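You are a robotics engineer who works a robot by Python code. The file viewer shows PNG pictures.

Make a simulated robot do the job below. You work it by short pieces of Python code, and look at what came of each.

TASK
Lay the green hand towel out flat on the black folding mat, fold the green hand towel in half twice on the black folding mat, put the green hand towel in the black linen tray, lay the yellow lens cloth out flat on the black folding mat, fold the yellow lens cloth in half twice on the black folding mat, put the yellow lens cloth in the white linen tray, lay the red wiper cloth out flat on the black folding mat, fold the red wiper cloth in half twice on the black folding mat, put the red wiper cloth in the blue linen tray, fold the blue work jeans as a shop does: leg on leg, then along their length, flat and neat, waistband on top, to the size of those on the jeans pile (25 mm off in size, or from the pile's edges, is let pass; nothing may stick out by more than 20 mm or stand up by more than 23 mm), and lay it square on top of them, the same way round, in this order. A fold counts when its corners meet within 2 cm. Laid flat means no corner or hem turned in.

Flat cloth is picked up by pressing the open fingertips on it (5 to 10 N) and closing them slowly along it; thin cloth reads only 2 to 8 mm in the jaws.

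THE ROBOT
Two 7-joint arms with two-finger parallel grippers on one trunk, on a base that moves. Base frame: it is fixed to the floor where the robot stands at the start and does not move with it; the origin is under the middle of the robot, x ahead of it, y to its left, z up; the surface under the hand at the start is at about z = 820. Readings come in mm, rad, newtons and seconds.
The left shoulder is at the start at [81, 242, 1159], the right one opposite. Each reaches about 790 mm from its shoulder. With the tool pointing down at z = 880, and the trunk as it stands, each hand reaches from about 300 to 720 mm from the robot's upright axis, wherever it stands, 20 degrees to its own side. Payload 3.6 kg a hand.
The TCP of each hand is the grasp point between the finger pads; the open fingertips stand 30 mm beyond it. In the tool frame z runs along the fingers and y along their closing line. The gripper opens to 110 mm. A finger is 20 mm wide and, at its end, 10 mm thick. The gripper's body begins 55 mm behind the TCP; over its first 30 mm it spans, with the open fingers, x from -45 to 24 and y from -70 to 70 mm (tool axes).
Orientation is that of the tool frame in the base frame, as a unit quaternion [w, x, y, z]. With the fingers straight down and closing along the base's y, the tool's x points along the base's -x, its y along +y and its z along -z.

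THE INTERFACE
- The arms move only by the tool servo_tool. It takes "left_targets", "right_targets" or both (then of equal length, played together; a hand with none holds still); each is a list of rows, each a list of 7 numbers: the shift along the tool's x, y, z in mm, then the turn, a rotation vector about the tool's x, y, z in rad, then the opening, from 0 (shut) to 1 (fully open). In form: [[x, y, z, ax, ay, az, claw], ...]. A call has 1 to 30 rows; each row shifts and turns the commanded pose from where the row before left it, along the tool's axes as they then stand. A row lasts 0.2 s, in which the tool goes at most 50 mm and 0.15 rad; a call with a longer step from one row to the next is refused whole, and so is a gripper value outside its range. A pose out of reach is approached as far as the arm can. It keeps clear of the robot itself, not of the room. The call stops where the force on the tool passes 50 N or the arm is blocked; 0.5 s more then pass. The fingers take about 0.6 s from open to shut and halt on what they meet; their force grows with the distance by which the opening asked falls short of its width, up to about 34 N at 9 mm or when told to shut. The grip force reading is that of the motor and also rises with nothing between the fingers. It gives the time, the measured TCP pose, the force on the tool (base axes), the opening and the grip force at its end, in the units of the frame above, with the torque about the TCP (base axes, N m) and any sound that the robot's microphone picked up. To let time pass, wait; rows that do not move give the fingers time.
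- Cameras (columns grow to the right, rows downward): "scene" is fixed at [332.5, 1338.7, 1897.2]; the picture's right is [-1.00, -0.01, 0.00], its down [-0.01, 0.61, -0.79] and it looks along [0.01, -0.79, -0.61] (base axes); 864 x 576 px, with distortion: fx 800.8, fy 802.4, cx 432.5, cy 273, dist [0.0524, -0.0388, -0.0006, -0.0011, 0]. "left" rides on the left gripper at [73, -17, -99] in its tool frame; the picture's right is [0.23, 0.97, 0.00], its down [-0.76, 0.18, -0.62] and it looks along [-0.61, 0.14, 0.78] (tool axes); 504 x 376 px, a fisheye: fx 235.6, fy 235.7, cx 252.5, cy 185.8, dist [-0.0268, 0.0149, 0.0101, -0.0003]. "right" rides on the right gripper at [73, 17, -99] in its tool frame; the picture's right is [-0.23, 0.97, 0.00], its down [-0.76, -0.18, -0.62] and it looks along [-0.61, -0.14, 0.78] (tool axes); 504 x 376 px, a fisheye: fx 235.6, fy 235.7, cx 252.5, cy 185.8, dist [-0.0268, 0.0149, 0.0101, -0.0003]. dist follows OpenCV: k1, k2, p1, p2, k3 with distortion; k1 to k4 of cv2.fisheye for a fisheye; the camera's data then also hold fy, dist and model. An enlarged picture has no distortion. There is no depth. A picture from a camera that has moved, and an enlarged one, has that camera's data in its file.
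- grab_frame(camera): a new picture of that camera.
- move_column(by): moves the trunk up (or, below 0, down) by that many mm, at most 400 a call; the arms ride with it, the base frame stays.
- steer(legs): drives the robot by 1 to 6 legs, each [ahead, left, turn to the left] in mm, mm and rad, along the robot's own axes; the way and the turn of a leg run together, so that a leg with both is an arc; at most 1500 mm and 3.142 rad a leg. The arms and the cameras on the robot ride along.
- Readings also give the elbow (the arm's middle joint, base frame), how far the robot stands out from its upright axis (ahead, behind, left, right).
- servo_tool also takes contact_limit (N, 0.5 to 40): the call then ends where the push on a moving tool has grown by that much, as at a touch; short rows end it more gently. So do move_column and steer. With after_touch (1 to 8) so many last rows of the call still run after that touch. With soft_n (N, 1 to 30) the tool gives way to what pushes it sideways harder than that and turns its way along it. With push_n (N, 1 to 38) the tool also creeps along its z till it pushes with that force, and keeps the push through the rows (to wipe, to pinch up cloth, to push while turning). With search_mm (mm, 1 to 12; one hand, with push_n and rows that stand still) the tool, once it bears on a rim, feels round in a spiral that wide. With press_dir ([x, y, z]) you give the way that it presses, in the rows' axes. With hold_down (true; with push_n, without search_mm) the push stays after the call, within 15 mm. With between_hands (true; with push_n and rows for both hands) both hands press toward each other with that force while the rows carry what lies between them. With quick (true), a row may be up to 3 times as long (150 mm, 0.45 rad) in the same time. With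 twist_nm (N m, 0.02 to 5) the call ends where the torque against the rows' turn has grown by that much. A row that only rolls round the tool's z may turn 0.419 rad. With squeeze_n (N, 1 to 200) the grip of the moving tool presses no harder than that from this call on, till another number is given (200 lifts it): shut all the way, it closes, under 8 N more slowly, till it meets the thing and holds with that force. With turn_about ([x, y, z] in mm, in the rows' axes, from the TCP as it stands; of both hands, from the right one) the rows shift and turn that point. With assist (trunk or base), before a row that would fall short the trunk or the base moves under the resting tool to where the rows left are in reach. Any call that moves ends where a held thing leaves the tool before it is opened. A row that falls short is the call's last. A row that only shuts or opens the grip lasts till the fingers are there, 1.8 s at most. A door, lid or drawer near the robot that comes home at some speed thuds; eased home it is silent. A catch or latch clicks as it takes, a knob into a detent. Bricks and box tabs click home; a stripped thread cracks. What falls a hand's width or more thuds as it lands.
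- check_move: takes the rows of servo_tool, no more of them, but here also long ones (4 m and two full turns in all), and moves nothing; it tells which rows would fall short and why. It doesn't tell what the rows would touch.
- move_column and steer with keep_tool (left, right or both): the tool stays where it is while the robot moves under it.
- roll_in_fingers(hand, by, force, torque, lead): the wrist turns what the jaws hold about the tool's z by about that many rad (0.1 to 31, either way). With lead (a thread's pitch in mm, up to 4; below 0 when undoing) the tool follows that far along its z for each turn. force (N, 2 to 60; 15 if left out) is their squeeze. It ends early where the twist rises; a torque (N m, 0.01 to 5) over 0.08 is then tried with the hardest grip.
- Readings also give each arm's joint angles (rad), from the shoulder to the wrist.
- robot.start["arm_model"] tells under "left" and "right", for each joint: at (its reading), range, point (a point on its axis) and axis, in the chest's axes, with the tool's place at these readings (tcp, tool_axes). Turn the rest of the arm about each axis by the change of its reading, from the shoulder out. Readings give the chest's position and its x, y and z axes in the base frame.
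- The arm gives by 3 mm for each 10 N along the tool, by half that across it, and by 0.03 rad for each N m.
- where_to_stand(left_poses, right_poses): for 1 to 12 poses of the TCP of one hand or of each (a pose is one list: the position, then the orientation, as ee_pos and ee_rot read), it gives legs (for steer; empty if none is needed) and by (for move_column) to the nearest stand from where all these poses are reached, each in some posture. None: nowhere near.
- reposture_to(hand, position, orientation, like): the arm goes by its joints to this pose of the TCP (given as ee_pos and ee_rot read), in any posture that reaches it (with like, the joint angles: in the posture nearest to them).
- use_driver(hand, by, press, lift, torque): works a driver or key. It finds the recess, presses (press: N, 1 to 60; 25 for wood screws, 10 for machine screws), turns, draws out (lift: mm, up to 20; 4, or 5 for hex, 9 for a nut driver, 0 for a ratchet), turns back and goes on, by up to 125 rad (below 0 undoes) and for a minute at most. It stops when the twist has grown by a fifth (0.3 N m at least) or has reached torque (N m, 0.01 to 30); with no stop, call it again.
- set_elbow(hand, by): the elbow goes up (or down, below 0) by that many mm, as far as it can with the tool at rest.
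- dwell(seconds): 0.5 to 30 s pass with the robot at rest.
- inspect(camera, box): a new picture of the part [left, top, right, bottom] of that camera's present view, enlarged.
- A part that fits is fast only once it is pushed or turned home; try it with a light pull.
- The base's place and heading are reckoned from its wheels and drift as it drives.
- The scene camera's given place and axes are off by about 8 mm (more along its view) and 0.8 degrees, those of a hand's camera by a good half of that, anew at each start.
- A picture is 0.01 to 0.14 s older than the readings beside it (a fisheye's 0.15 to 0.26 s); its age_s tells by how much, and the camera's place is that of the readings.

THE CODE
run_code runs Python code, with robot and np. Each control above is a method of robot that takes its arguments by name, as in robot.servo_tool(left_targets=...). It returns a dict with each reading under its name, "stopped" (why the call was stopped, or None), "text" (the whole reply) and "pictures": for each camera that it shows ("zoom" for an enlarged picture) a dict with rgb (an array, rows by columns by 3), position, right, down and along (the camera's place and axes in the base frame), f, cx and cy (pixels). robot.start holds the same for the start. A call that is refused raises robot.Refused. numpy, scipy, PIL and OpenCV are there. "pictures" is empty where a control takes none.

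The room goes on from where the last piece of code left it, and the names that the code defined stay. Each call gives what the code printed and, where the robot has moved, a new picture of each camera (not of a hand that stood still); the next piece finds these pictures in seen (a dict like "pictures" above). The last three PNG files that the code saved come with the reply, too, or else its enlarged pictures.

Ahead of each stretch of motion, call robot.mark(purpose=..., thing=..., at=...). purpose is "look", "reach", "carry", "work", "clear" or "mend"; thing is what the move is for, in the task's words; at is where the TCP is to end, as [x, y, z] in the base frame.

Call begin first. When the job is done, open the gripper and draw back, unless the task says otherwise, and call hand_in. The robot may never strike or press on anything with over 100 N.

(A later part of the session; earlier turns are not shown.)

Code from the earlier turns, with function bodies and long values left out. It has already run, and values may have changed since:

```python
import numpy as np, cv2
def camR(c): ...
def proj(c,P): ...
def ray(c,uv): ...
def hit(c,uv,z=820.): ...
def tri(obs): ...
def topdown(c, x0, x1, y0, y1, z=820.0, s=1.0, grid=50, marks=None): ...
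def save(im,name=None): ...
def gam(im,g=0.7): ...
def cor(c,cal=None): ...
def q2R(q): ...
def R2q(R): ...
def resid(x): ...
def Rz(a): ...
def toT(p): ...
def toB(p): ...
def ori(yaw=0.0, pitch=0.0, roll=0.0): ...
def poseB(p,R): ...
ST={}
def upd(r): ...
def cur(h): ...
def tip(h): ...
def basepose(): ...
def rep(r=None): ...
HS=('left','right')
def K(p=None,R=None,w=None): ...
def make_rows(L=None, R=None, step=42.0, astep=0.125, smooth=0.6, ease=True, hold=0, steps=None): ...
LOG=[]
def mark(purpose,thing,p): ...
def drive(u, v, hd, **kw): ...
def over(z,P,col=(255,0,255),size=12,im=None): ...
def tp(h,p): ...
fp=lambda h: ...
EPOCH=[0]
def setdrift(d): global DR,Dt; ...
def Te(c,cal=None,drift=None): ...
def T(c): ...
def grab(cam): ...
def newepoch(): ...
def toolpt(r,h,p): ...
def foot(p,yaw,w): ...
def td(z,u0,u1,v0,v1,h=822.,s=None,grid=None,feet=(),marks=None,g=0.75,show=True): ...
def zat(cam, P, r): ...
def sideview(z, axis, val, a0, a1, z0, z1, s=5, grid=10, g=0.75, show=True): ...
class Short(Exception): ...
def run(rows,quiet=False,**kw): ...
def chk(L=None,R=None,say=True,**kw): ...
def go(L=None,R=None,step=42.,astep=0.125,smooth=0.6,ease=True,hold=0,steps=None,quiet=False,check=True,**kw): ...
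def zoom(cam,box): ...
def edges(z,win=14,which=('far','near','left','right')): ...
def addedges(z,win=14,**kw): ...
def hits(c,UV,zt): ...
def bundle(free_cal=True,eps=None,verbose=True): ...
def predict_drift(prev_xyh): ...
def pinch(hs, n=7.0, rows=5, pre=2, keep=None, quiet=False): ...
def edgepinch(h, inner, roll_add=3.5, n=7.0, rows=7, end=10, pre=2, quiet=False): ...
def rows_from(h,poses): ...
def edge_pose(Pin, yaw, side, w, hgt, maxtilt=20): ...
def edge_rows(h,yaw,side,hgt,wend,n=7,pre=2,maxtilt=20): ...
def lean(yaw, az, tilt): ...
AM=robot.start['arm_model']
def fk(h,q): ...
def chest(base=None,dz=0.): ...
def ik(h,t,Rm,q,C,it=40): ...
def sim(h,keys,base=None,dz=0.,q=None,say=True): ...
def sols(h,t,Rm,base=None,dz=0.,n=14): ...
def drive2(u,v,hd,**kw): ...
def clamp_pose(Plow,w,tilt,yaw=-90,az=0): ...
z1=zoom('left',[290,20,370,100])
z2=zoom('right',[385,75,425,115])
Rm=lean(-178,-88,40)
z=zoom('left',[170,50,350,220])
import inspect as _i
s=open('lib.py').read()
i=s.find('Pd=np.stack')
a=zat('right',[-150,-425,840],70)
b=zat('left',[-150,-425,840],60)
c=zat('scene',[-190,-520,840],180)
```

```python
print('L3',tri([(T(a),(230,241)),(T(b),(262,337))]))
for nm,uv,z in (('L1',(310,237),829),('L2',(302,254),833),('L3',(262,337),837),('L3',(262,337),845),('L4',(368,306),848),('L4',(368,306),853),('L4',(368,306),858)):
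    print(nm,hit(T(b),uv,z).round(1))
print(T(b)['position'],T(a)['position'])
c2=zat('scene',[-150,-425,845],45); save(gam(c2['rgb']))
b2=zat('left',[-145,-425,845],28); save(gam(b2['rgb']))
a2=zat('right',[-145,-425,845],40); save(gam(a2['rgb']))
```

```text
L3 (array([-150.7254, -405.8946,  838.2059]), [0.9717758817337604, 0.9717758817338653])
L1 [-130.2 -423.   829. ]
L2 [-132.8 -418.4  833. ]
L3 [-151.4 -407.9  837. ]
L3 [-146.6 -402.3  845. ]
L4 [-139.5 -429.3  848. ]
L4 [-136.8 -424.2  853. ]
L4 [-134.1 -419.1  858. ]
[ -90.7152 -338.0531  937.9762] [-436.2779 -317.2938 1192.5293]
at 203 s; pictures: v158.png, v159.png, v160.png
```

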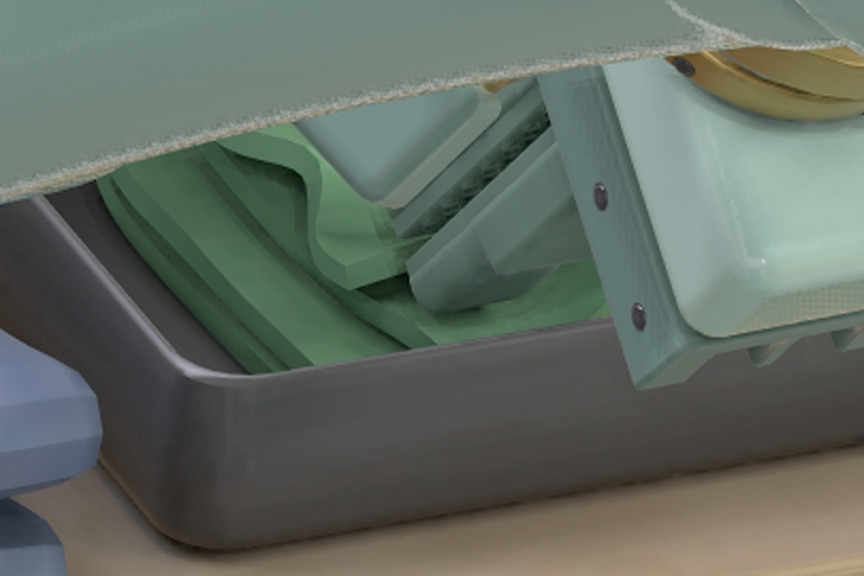

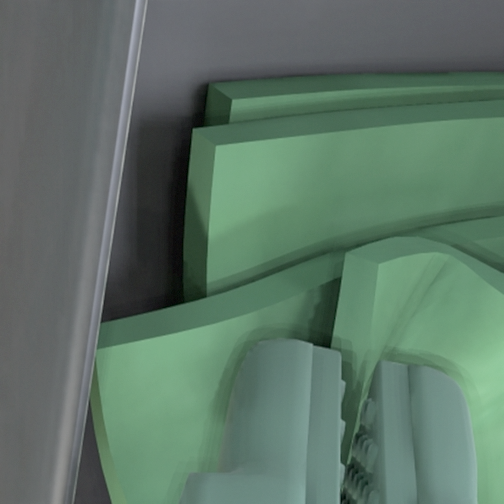

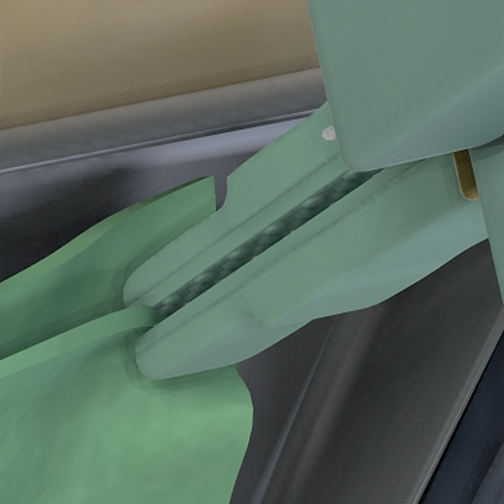

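```python
p0=tip('left').copy(); Rl=cur('left')[1]
mark('mend','green hand towel',p0+[12,-11,-5])
go(L=[K(p0+[0,0,-5]),K(p0+[12,-11,-5])],step=5,smooth=0.3,hold=2)
b=zat('left',[-145,-425,845],40); save(gam(b['rgb']))
a=zat('right',[-145,-425,845],45); save(gam(a['rgb']))
c=zat('scene',[-150,-425,845],55); save(gam(c['rgb']))
```

```text
L tip [-146.1 -440.9  845.8] z-ax [ 0.03 -0.64 -0.77] yaw -178 w 2.4 F [-1.2  1.1  2.1] grip 34.4 elb [ 112. -192. 1073.]
R tip [-445.5 -397.  1060.4] z-ax [-0.    0.01 -1.  ] yaw -87 w 39.8 F [-0.4 -0.9 -0.4] grip 0.0 elb [-700. -271. 1327.]
t 204.6 base [-256.969   50.99    -1.353]
at 205 s; pictures: scene, left, v161.png, v162.png, v163.png
```

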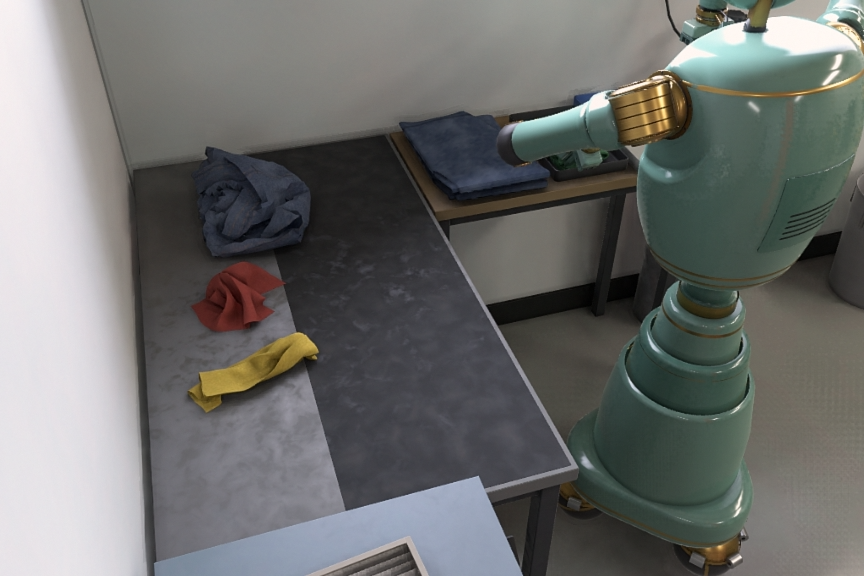

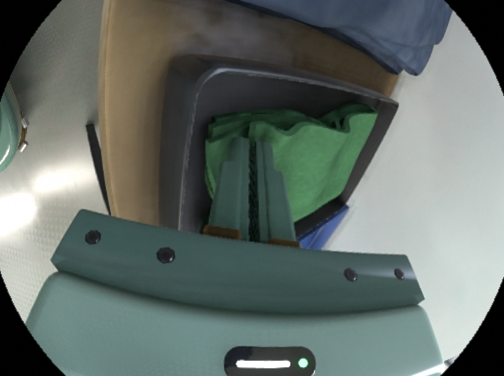

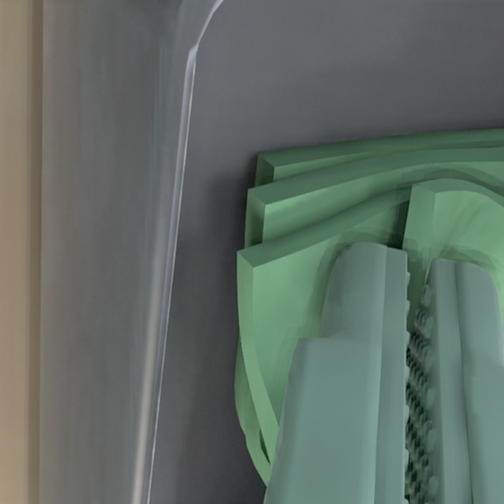

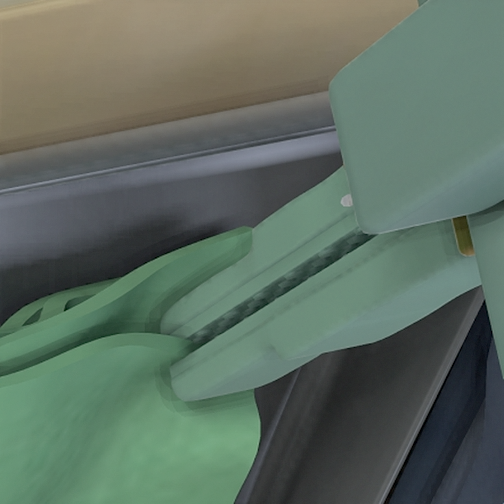

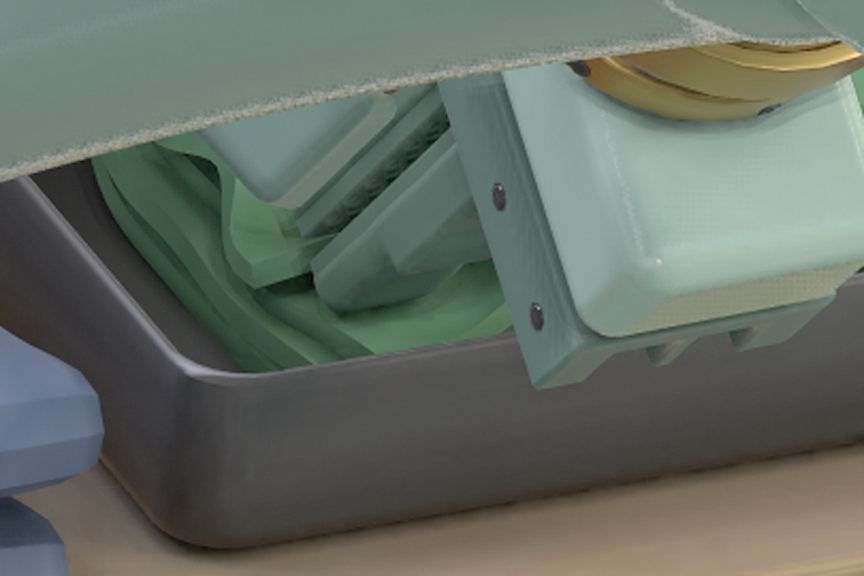

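```python
print('L3',tri([(T(a),(250,229)),(T(b),(245,258))]))
for nm,uv,z in (('L1',(264,160),829),('L2',(256,195),833),('L3',(245,258),837),('L3',(245,258),840),('L4',(423,188),844),('L4',(423,188),848)):
    print(nm,hit(T(b),uv,z).round(1))
print('L4',tri([(T(c),(253,276)),(T(b),(423,188))]))
```

```text
L3 (array([-139.3119, -415.8198,  839.1745]), [0.9937808273990855, 0.9937808273992325])
L1 [-129.7 -424.9  829. ]
L2 [-133.  -421.6  833. ]
L3 [-140.8 -418.6  837. ]
L3 [-138.8 -416.4  840. ]
L4 [-128.1 -443.5  844. ]
L4 [-125.9 -439.3  848. ]
L4 (array([-135.0823, -458.5269,  830.2263]), [0.9311875925096879, 0.9311875925096847])
at 205 s; pictures: none, as the robot has not moved
```

```python
p0=tip('left').copy()
mark('mend','green hand towel',p0+[-6,16,8])
go(L=[K(p0+[0,1,9]),K(p0+[-6,16,8])],step=7,smooth=0.3,hold=1)
b=zat('left',[-145,-425,845],40); save(gam(b['rgb']))
a=zat('right',[-145,-425,845],45); save(gam(a['rgb']))
```

```text
L tip [-151.2 -426.6  854. ] z-ax [ 0.03 -0.64 -0.77] yaw -178 w 2.4 F [-0.7 -0.4 -0.1] grip 33.9 elb [ 111. -188. 1068.]
R tip [-445.4 -397.2 1060.4] z-ax [-0.    0.01 -1.  ] yaw -87 w 39.8 F [ 0.8 -0.2 -0.4] grip 0.1 elb [-700. -271. 1327.]
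t 206.2 base [-256.969   50.99    -1.353]
at 206 s; pictures: scene, left, v164.png, v165.png
```

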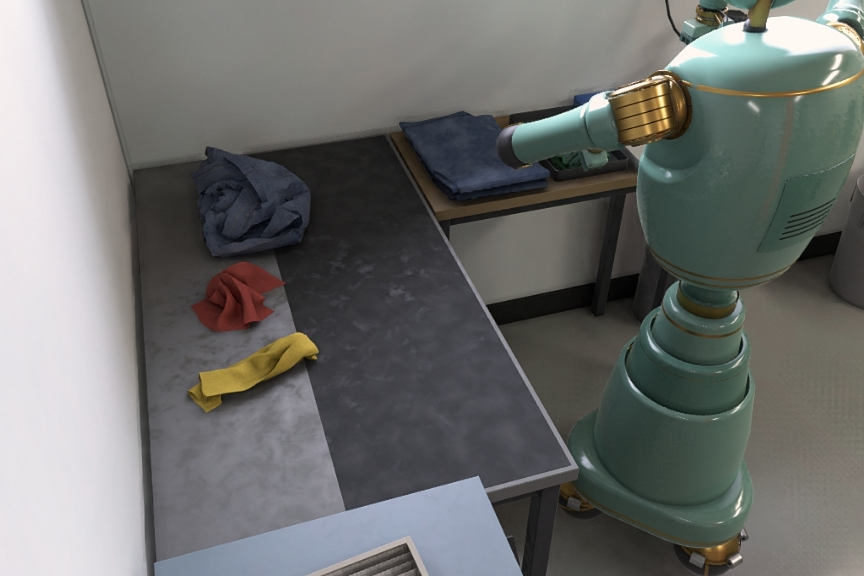

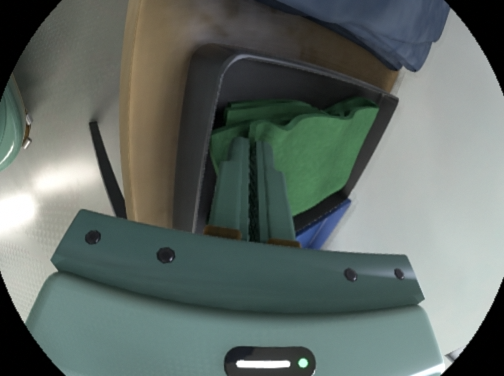

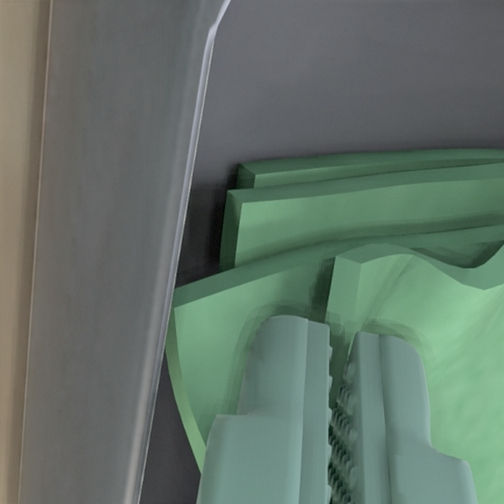

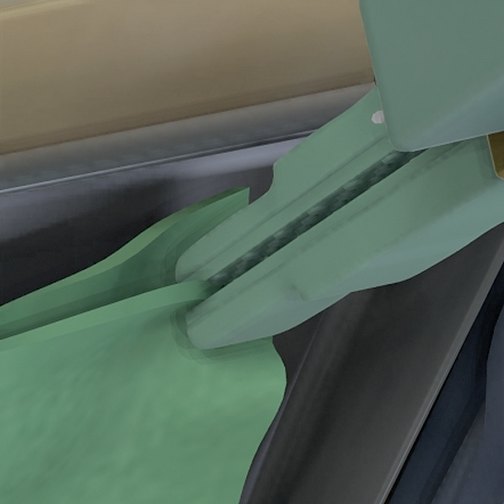

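```python
print('L3',tri([(T(a),(248,188)),(T(b),(175,300))]))
for nm,uv,z in (('L1',(247,169),829),('L2',(235,197),833),('L3',(175,300),837),('L3',(175,300),840),('L4',(349,260),852),('L4',(349,260),856)):
    print(nm,hit(T(b),uv,z).round(1))
a3=zat('right',[-190,-520,840],150); save(gam(a3['rgb']))
b3=zat('left',[-170,-480,840],110); save(gam(b3['rgb']))
```

```text
L3 (array([-145.1388, -405.358 ,  840.8653]), [0.45905252968935806, 0.4590525296892469])
L1 [-131.2 -423.8  829. ]
L2 [-133.7 -419.3  833. ]
L3 [-147.5 -408.7  837. ]
L3 [-145.7 -406.5  840. ]
L4 [-135.1 -426.5  852. ]
L4 [-132.8 -422.3  856. ]
at 206 s; pictures: v166.png, v167.png
```

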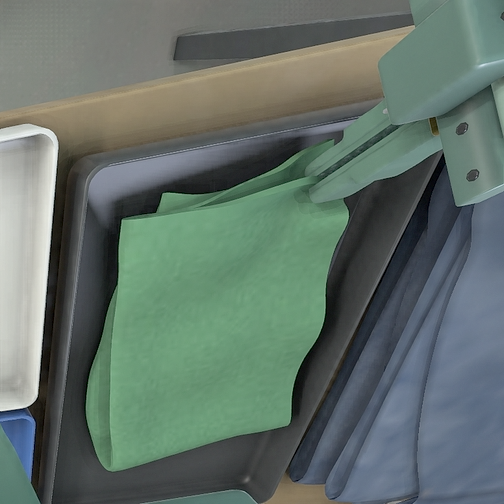

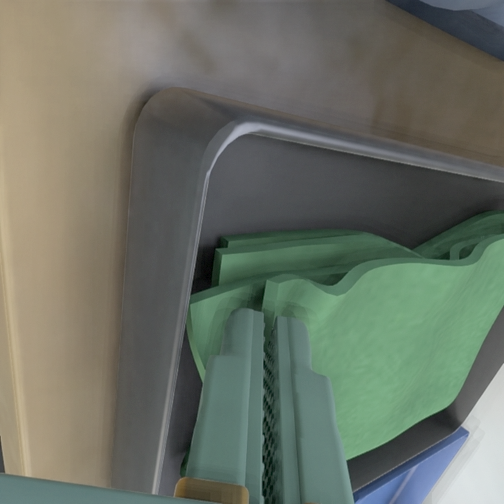

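```python
p0=tip('left').copy(); Rl=cur('left')[1]
up=Rl[:,1]*np.sign(Rl[2,1])
mark('clear','green hand towel',p0+[0,15,35])
p1=p0+[-4,3,0]
go(L=[K(p1),K(p1+up*5,None,14),K(p1+up*5-Rl[:,2]*14),K([-155,-415,880],lean(-178,-88,22),0)],steps=[6,5,8,20],smooth=0.3,hold=2)
b=zat('left',[-145,-425,840],45); save(gam(b['rgb']))
a=zat('right',[-145,-425,845],45); save(gam(a['rgb']))
c=zat('scene',[-150,-425,845],55); save(gam(c['rgb']))
```

```text
L tip [-155.7 -414.4  879.4] z-ax [ 0.01 -0.37 -0.93] yaw -178 w 0.0 F [0.3 0.3 0. ] grip 26.3 elb [ 107. -211. 1101.]
R tip [-445.5 -397.2 1060.3] z-ax [-0.    0.01 -1.  ] yaw -87 w 39.8 F [-0.2 -0.3  0.2] grip 0.0 elb [-700. -271. 1327.]
t 208.1 base [-256.969   50.99    -1.353]
at 208 s; pictures: scene, left, v168.png, v169.png, v170.png
```

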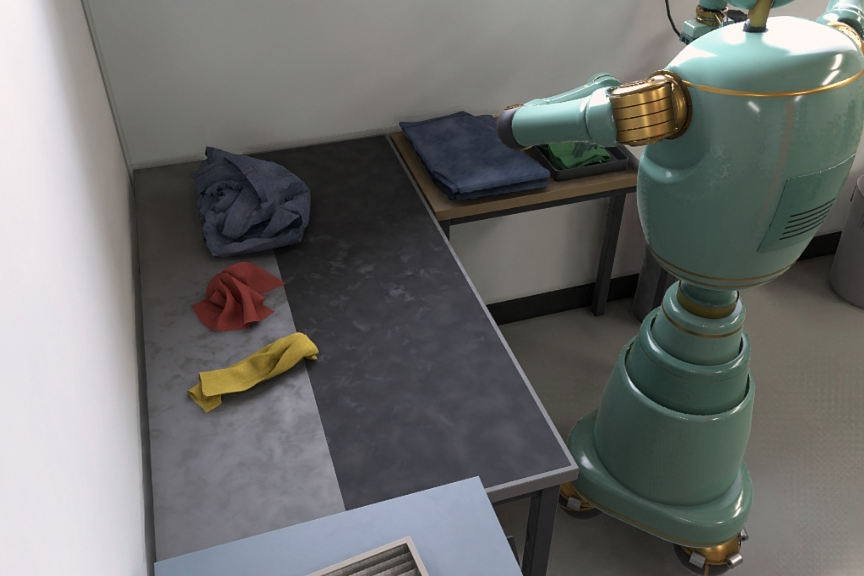

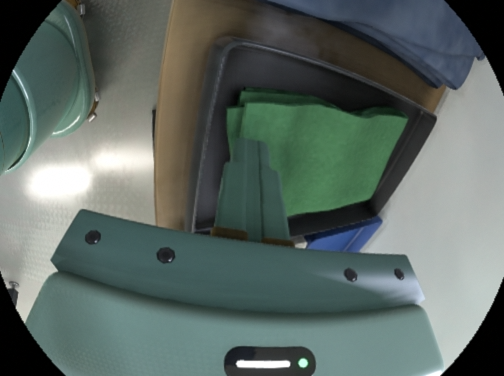

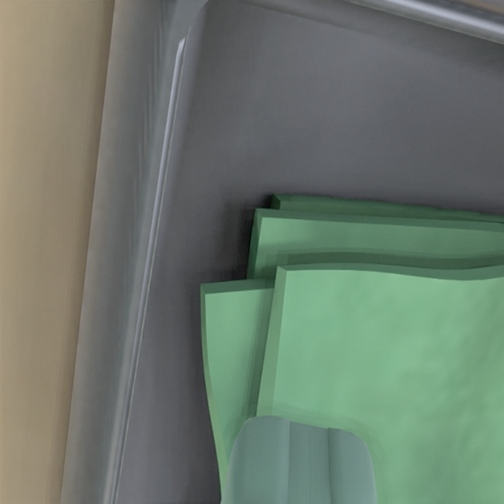

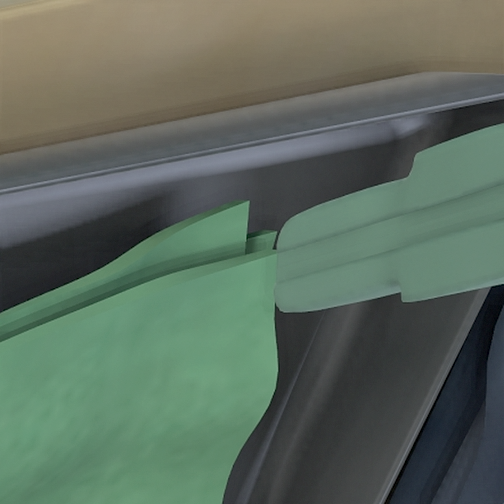

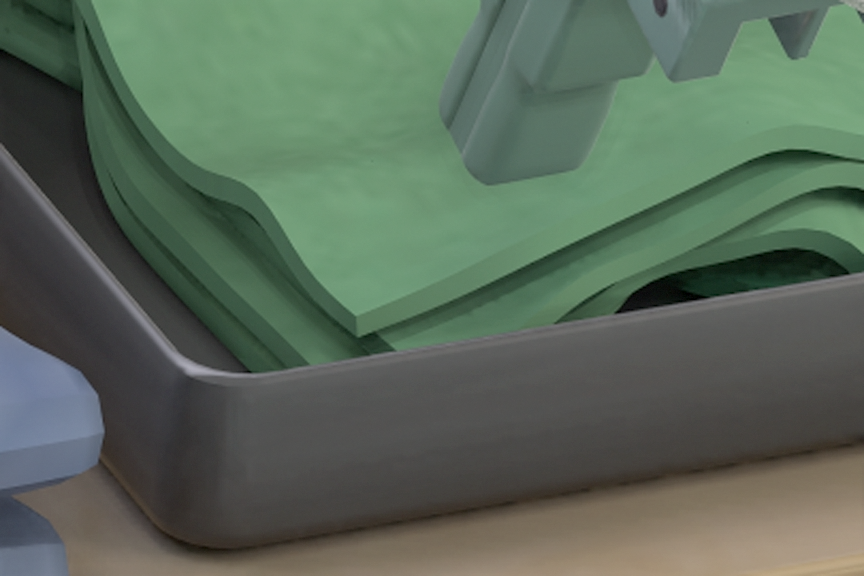

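```python
print('L3',tri([(T(a),(248,202)),(T(b),(204,289))]))
print('L4',tri([(T(c),(358,325)),(T(b),(282,268))]))
print('L2',tri([(T(a),(276,232)),(T(b),(259,213))]))
for nm,uv,z in (('L1',(277,199),829),('L2',(259,213),833),('L3',(204,289),837),('L3',(204,289),840),('L4',(282,268),841),('L4',(282,268),844)):
    print(nm,hit(T(b),uv,z).round(1))
c3=zat('scene',[-190,-500,845],130); save(gam(c3['rgb']))
```

```text
L3 (array([-144.1163, -408.6749,  840.9457]), [0.6098307199416038, 0.6098307199413106])
L4 (array([-137.8025, -423.9715,  839.9682]), [1.503995011724314, 1.5039950117243612])
L2 (array([-131.32  , -417.7158,  836.9844]), [0.40517931716303707, 0.40517931716299943])
L1 [-130.8 -424.5  829. ]
L2 [-132.5 -419.9  833. ]
L3 [-145.7 -410.8  837. ]
L3 [-144.5 -409.7  840. ]
L4 [-138.9 -422.9  841. ]
L4 [-137.8 -421.5  844. ]
at 208 s; pictures: v171.png
```

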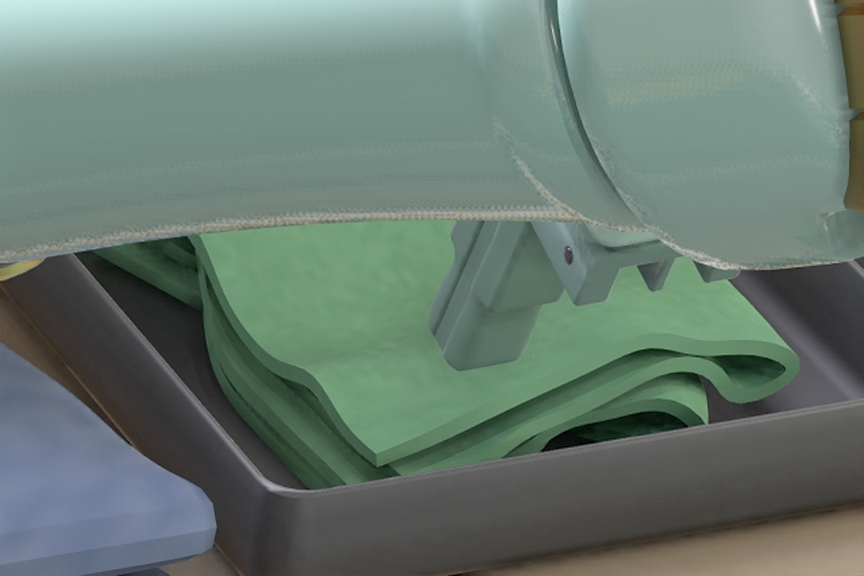

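```python
a4=zat('right',[-235,-440,845],60); save(gam(a4['rgb']))
c4=zat('scene',[-235,-440,850],50); save(gam(c4['rgb']))
a5=zat('right',[-200,-540,840],140); td(a5,-300,-90,-710,-390,h=842)
```

```text
at 208 s; pictures: v172.png, v173.png, v174.png
```

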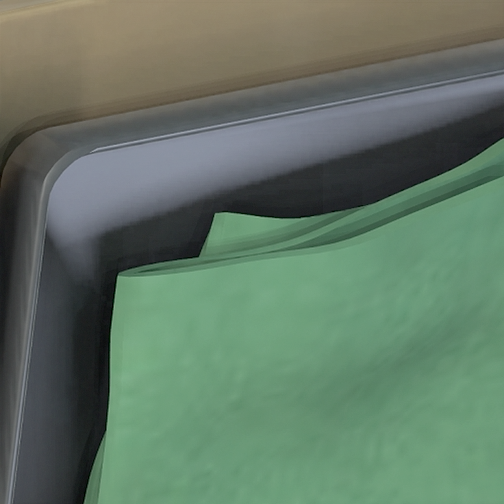

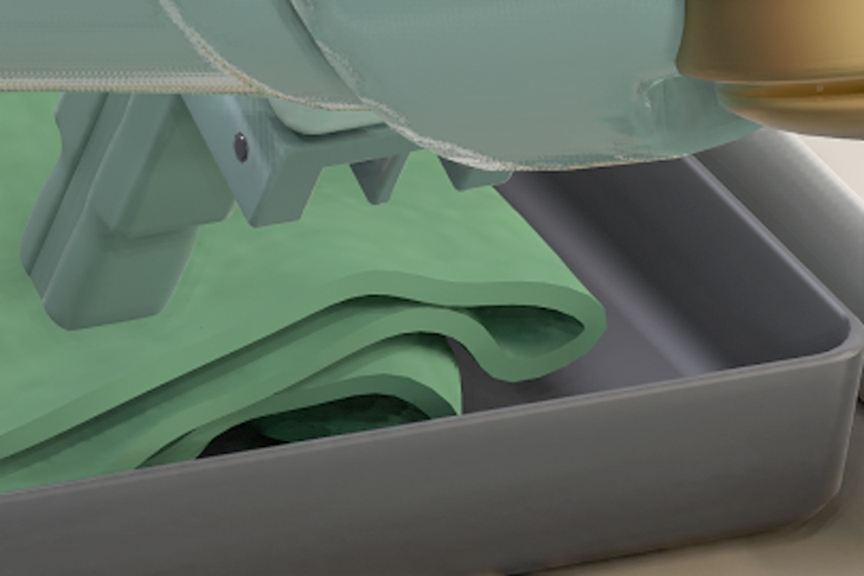

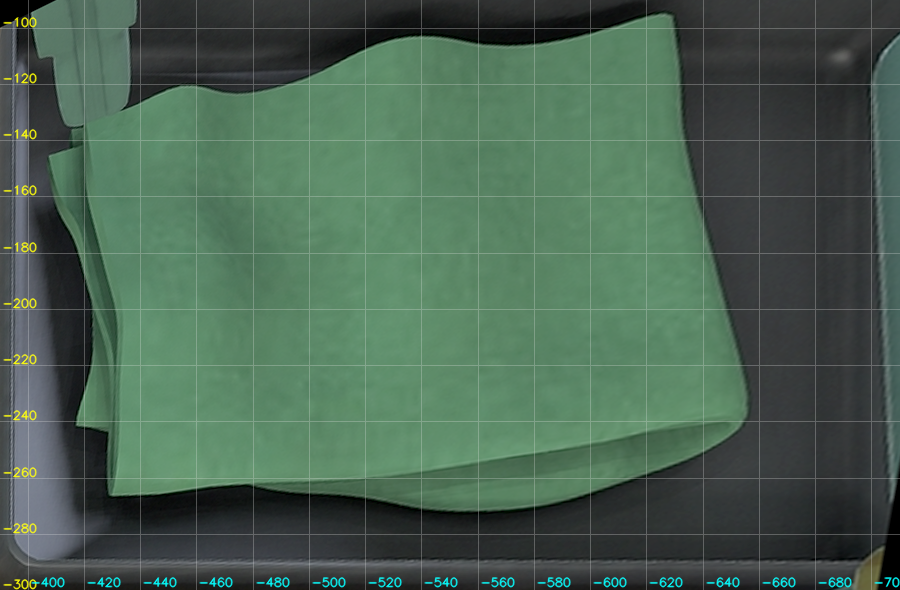

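```python
R22=lean(-178,-88,22)
mark('mend','green hand towel',[-147,-439,846])
go(L=[K([-155,-430.5,858],R22,20),K([-155,-430.5,845.5]),K([-147,-438,845.5]),K([-147,-438,862])],steps=[20,7,5,15],smooth=0.25,hold=2)
b=zat('left',[-145,-425,840],45); save(gam(b['rgb']))
a=zat('right',[-145,-425,845],45); save(gam(a['rgb']))
c=zat('scene',[-190,-425,845],85); save(gam(c['rgb']))
```

```text
L tip [-145.6 -437.9  861.9] z-ax [ 0.01 -0.38 -0.93] yaw -178 w 20.2 F [ 0.   0.4 -0.5] grip 0.1 elb [ 100. -205. 1093.]
R tip [-445.4 -397.2 1060.3] z-ax [-0.    0.01 -1.  ] yaw -87 w 39.8 F [0.  0.  0.2] grip 0.0 elb [-700. -271. 1327.]
t 210.2 base [-256.969   50.99    -1.353]
at 210 s; pictures: scene, left, v175.png, v176.png, v177.png
```

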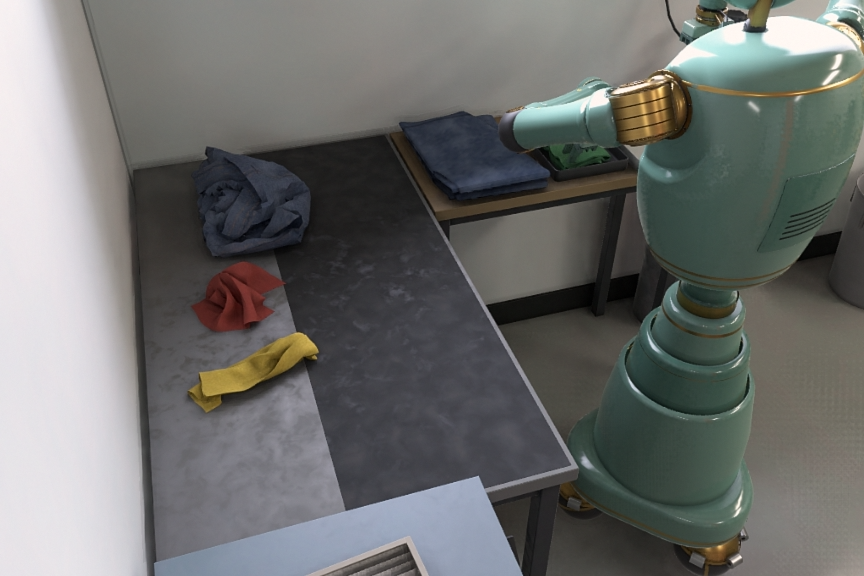

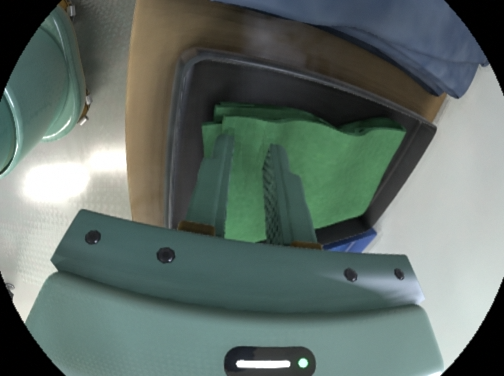

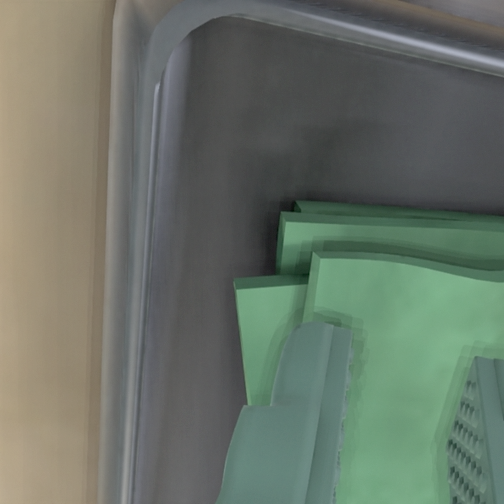

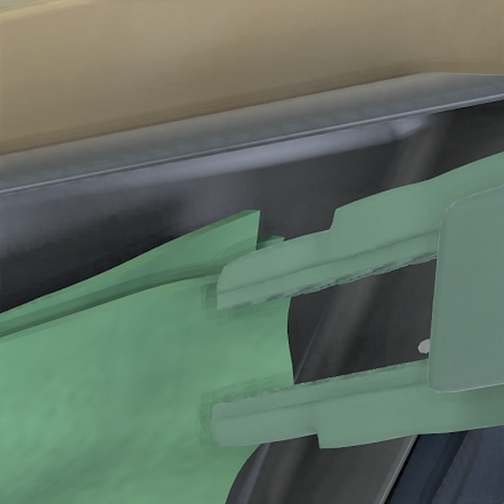

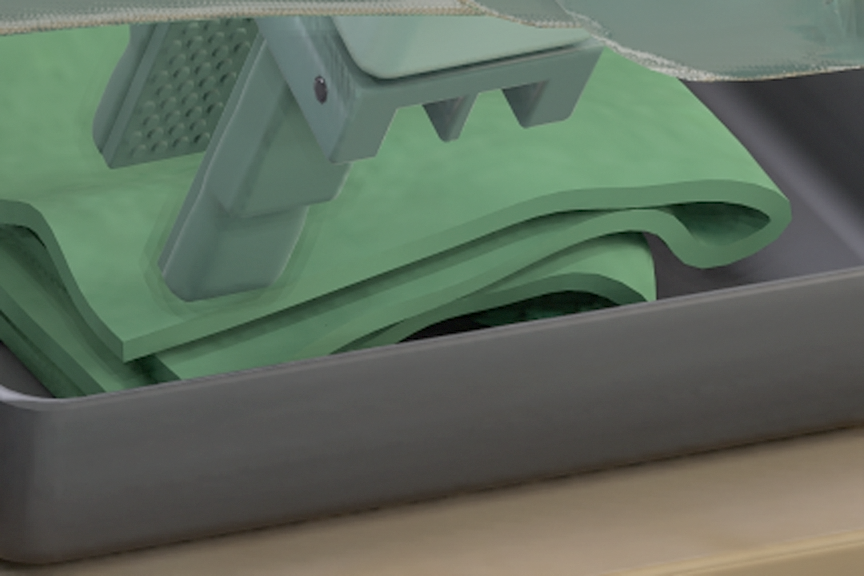

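```python
print('L3',tri([(T(a),(259,212)),(T(b),(237,283))]))
print('L4',tri([(T(c),(126,350)),(T(b),(316,255))]))
print('L2',tri([(T(a),(283,238)),(T(b),(283,216))]))
for nm,uv,z in (('L1',(299,205),829),('L2',(283,216),833),('L3',(237,283),840),('L4',(316,255),841)):
    print(nm,hit(T(b),uv,z).round(1))
b4=zat('left',[-225,-425,840],45); save(gam(b4['rgb']))
a4=zat('right',[-235,-430,840],35); save(gam(a4['rgb']))
sideview(c,'v',-420,-290,-120,815,885)
```

```text
L3 (array([-140.2317, -411.9131,  840.6191]), [0.9805097323754497, 0.9805097323752976])
L4 (array([-132.4603, -427.0859,  840.1039]), [1.478845909492694, 1.4788459094927071])
L2 (array([-128.7337, -419.83  ,  836.7588]), [0.7030434436064338, 0.7030434436064184])
L1 [-129.3 -425.9  829. ]
L2 [-130.2 -421.9  833. ]
L3 [-140.6 -413.1  840. ]
L4 [-133.6 -426.4  841. ]
at 210 s; pictures: v178.png, v179.png, v180.png
```

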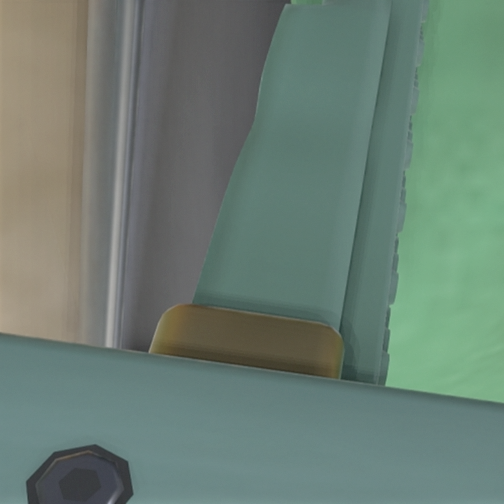

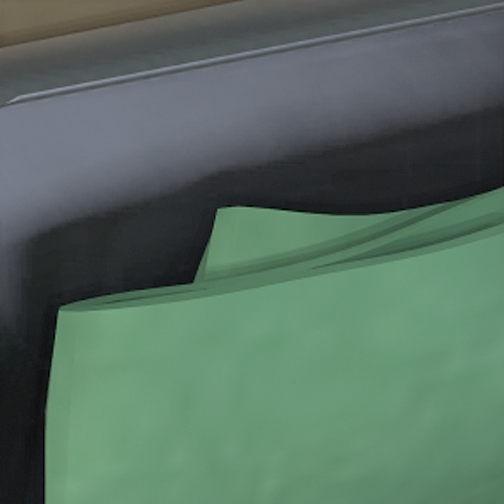

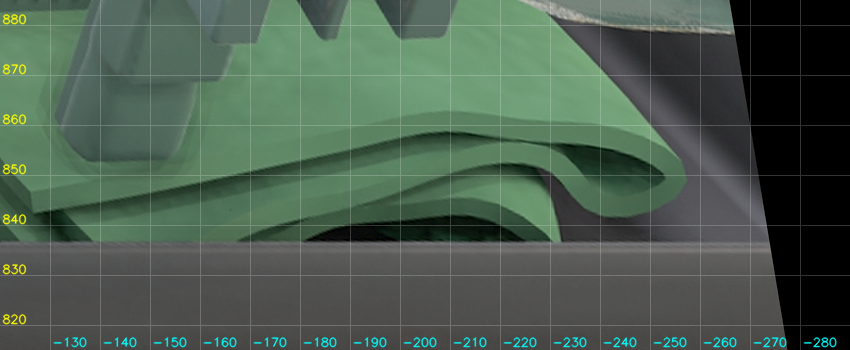

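```python
print(LOG[-1])
y1=zat('scene',[720,40,830],150); save(gam(y1['rgb']))
td(y1,560,880,-120,200,h=826)
r1=zat('scene',[720,-190,830],140); save(gam(r1['rgb']))
```

```text
time_s: 210.2
left_ee_pos: [-11.7, -460.4, 889.7]
left_ee_rot: [0.191, 0.968, 0.162, 0.03]
left_contact_force: [-0.1, 0.4, -0.5]
left_mean force: [-0.12, -0.01, -0.09]
left_torque: [-0.01, 0.04, 0.0]
left_width: 20.2
left_finger_force: 0.1
left_joint angles: [1.18, 0.267, -1.511, 1.621, 1.22, -1.641, 0.14]
left_elbow: [160.4, -177.4, 1092.9]
right_ee_pos: [-306.8, -518.6, 1090.3]
right_ee_rot: [-0.004, 0.576, 0.817, 0.0]
right_contact_force: [0.0, 0.0, 0.2]
right_mean force: [-0.11, 0.07, 0.37]
right_torque: [-0.01, 0.01, -0.03]
right_width: 39.8
right_finger_force: 0.0
right_joint angles: [2.288, 1.03, -2.162, 2.129, -1.831, 1.653, -2.487]
right_elbow: [-587.1, -470.4, 1327.1]
left joints allow a turn about the tool's z of: [3.316, -3.491]
trunk travel left (down, up): [-354.0, 409.0]
robot x, y, heading: [-255.5, -35.0, -1.061]
stands out: [523.0, 325.0, 354.0, 571.0]
chest position: [-238.0, -72.0, 1240.0]
chest axes: [[0.4855, -0.868, -0.1042], [0.8727, 0.4882, 0.0001], [0.0508, -0.091, 0.9946]]
at 210 s; pictures: v181.png, v182.png, v183.png
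```

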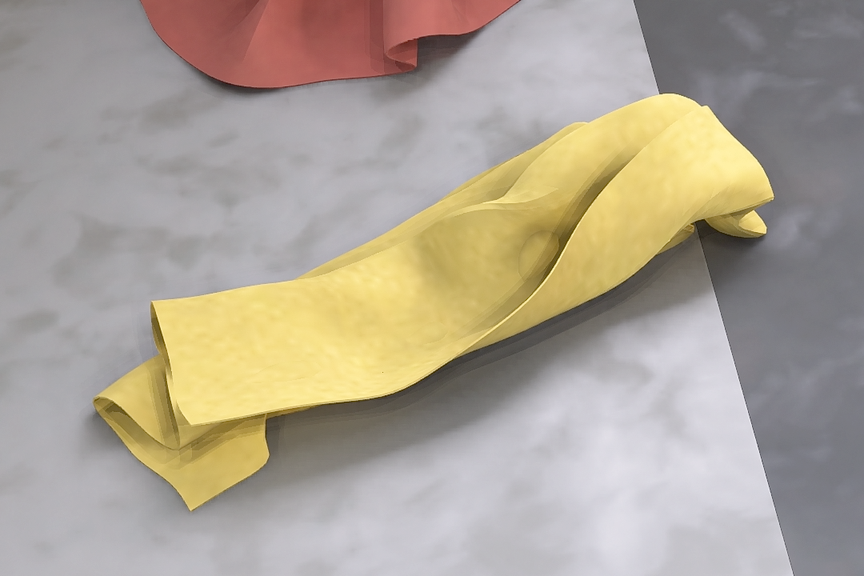

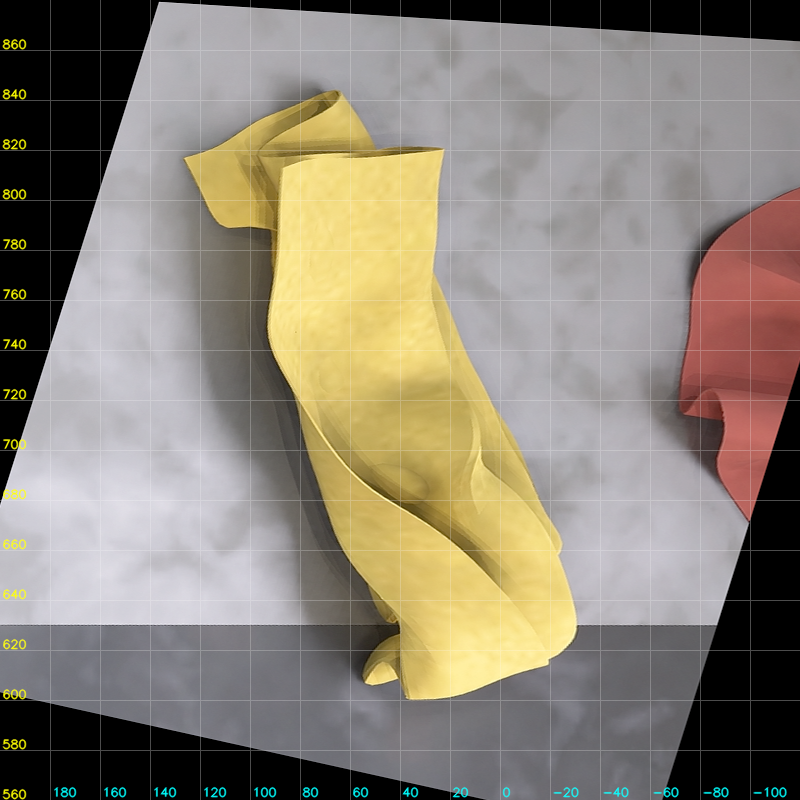

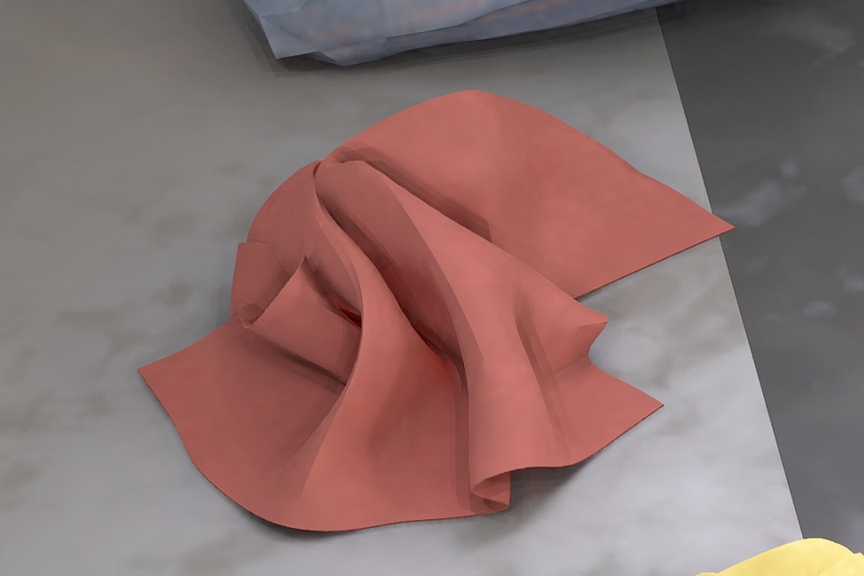

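```python
def PB(t,R): return poseB(np.array(t,float)-30*R[:,2],R)
def wts(Lp,Rp):
    kw={}
    if Lp: kw['left_poses']=[PB(*p) for p in Lp]
    if Rp: kw['right_poses']=[PB(*p) for p in Rp]
    r=robot.where_to_stand(**kw); b=basepose().copy()
    for l in (r.get('legs') or []):
        dt=l[2]; d=np.array(l[:2],float)
        if abs(dt)>1e-3: d=np.array([[np.sin(dt),-(1-np.cos(dt))],[1-np.cos(dt),np.sin(dt)]])/dt@d
        b[:2]+=Rz(b[2])[:2,:2]@d; b[2]+=dt
    print(r['text'][:300],'->',b[:2].round(0),np.degrees(b[2]).round(0))
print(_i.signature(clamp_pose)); print(clamp_pose([235,-230,824],20,62))
Rp=[([615,5,825],lean(0,30,30)),([505,-230,822],ori(-95)),([315,-230,830],lean(-95,0,42)),([238,-230,815],lean(-85,10,62)),([-345,-395,850],lean(-220,-130,40)),([-345,-595,850],lean(-220,-130,40))]
Lp=[([600,-30,825],lean(0,-15,25)),([505,-10,822],ori(-95)),([315,-10,830],lean(-95,0,42))]
for base,dz in (([-80,20,-10],-80),([-80,20,-10],0),([-60,20,-15],-40),([-100,0,0],-80)):
    print(base,dz,[len(sols('right',t,R,base=base,dz=dz,n=10)) for t,R in Rp],[len(sols('left',t,R,base=base,dz=dz,n=10)) for t,R in Lp])
wts(Lp,Rp); wts(Lp,Rp[1:4])
print(np.array(AM['right']['range']).round(2),np.array(AM['left']['range']).round(2))
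```

```text
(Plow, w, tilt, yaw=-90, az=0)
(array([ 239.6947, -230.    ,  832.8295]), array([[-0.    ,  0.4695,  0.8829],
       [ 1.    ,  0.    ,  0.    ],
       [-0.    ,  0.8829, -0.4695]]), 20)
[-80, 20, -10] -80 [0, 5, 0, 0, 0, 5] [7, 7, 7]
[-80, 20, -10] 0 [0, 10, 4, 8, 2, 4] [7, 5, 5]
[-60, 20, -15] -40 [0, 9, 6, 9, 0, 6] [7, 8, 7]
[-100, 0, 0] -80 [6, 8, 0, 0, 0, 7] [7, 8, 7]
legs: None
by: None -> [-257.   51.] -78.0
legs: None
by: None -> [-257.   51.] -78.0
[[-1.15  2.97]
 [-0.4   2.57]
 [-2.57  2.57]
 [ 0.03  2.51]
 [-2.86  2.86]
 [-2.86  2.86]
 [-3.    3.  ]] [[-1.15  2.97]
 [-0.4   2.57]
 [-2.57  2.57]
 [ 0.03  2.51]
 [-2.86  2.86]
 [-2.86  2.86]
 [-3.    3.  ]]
at 210 s; pictures: scene
```

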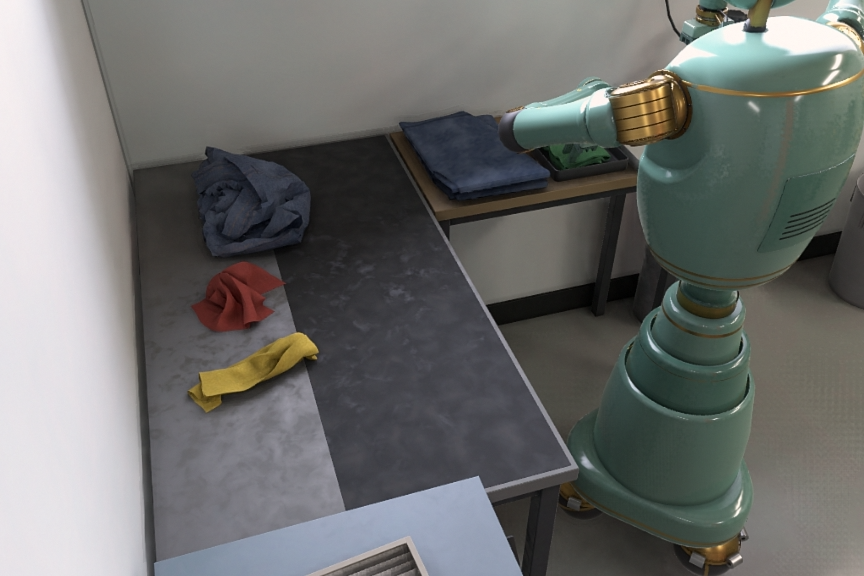

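```python
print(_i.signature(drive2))
mark('clear','green hand towel',[42,-374,1020])
go(L=[K([-138,-425,925],R22,25),K([42,-374,1020],ori(-77.5),30)])
g_fin=zat('right',[-200,-540,840],150); td(g_fin,-300,-90,-710,-390,h=842)
mark('reach','yellow lens cloth',[615,5,900])
drive2(-90,-10,0)
for h in HS:
    z=zoom(h,[60,0,444,288]); print(h,addedges(z))
bundle(free_cal=False,eps=[EPOCH[0]]); rep()
```

```text
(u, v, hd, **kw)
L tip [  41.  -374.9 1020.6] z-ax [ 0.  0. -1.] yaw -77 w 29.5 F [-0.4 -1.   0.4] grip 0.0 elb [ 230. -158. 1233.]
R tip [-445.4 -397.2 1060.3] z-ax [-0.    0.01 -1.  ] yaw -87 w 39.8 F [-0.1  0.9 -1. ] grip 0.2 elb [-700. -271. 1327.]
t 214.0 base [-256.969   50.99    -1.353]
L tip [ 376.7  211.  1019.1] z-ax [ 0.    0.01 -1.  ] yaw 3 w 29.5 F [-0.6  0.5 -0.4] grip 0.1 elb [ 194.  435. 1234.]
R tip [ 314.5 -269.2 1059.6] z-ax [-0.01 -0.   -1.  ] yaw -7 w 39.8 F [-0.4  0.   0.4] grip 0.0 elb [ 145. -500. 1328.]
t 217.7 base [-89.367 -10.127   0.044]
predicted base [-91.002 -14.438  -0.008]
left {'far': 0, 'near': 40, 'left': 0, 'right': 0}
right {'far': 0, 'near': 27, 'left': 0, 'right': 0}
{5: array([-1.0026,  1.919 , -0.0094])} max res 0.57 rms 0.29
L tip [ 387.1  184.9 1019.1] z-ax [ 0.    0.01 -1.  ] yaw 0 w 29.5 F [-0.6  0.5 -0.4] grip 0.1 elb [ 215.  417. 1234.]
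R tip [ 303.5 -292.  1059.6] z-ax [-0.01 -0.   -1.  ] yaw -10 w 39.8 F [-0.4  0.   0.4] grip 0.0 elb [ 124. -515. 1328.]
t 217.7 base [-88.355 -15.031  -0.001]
at 218 s; pictures: scene, right, left, v184.png
```

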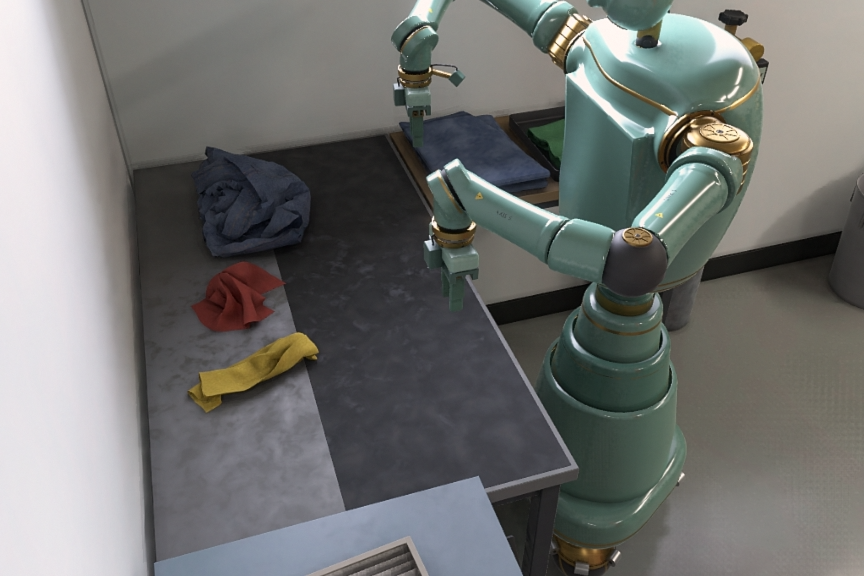

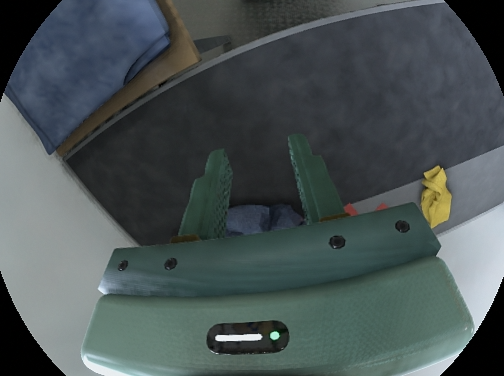

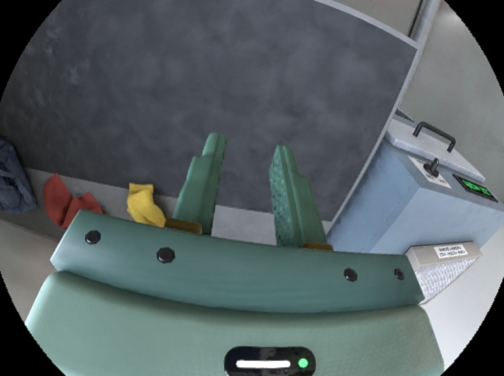

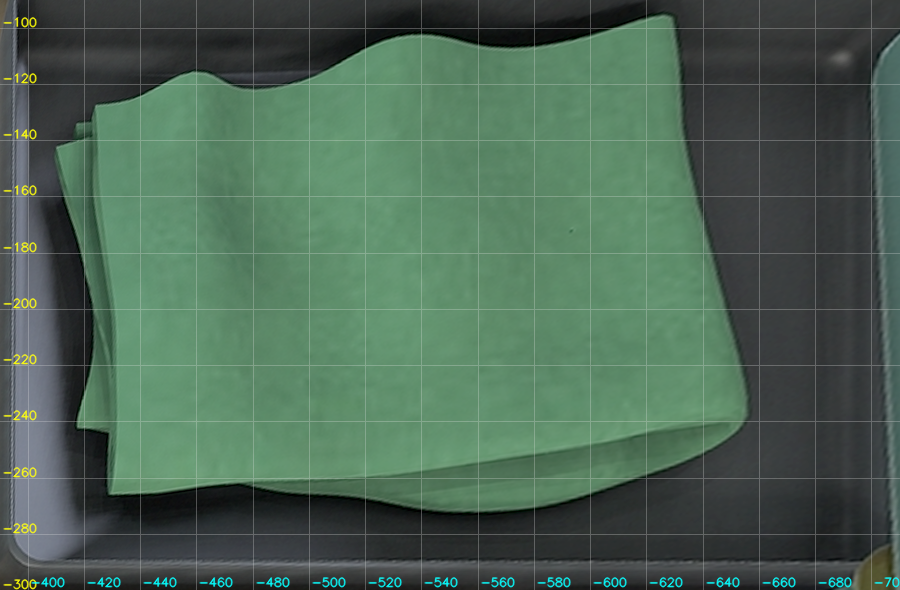

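```python
print(addedges(zat('left',[420,418,821],140)))
print(addedges(zat('right',[420,-761,821],140)))
print(addedges(zat('left',[630,100,821],140)))
bundle(free_cal=False,eps=[EPOCH[0]]); rep()
yl=zat('left',[640,20,835],70); save(gam(yl['rgb']))
yr=zat('right',[700,40,835],120); save(gam(yr['rgb']))
ys=zat('scene',[640,15,835],60); save(gam(ys['rgb']))
```

```text
{'far': 0, 'near': 0, 'left': 24, 'right': 0}
{'far': 0, 'near': 0, 'left': 0, 'right': 22}
{'far': 8, 'near': 0, 'left': 0, 'right': 0}
{5: array([-1.0828,  0.0235, -0.0085])} max res 1.54 rms 0.77
L tip [ 386.3  183.5 1019.1] z-ax [ 0.    0.01 -1.  ] yaw 0 w 29.5 F [-0.6  0.5 -0.4] grip 0.1 elb [ 214.  415. 1234.]
R tip [ 303.1 -293.5 1059.6] z-ax [-0.01 -0.   -1.  ] yaw -10 w 39.8 F [-0.4  0.   0.4] grip 0.0 elb [ 124. -517. 1328.]
t 217.7 base [-89.025 -16.879   0.   ]
at 218 s; pictures: v185.png, v186.png, v187.png
```

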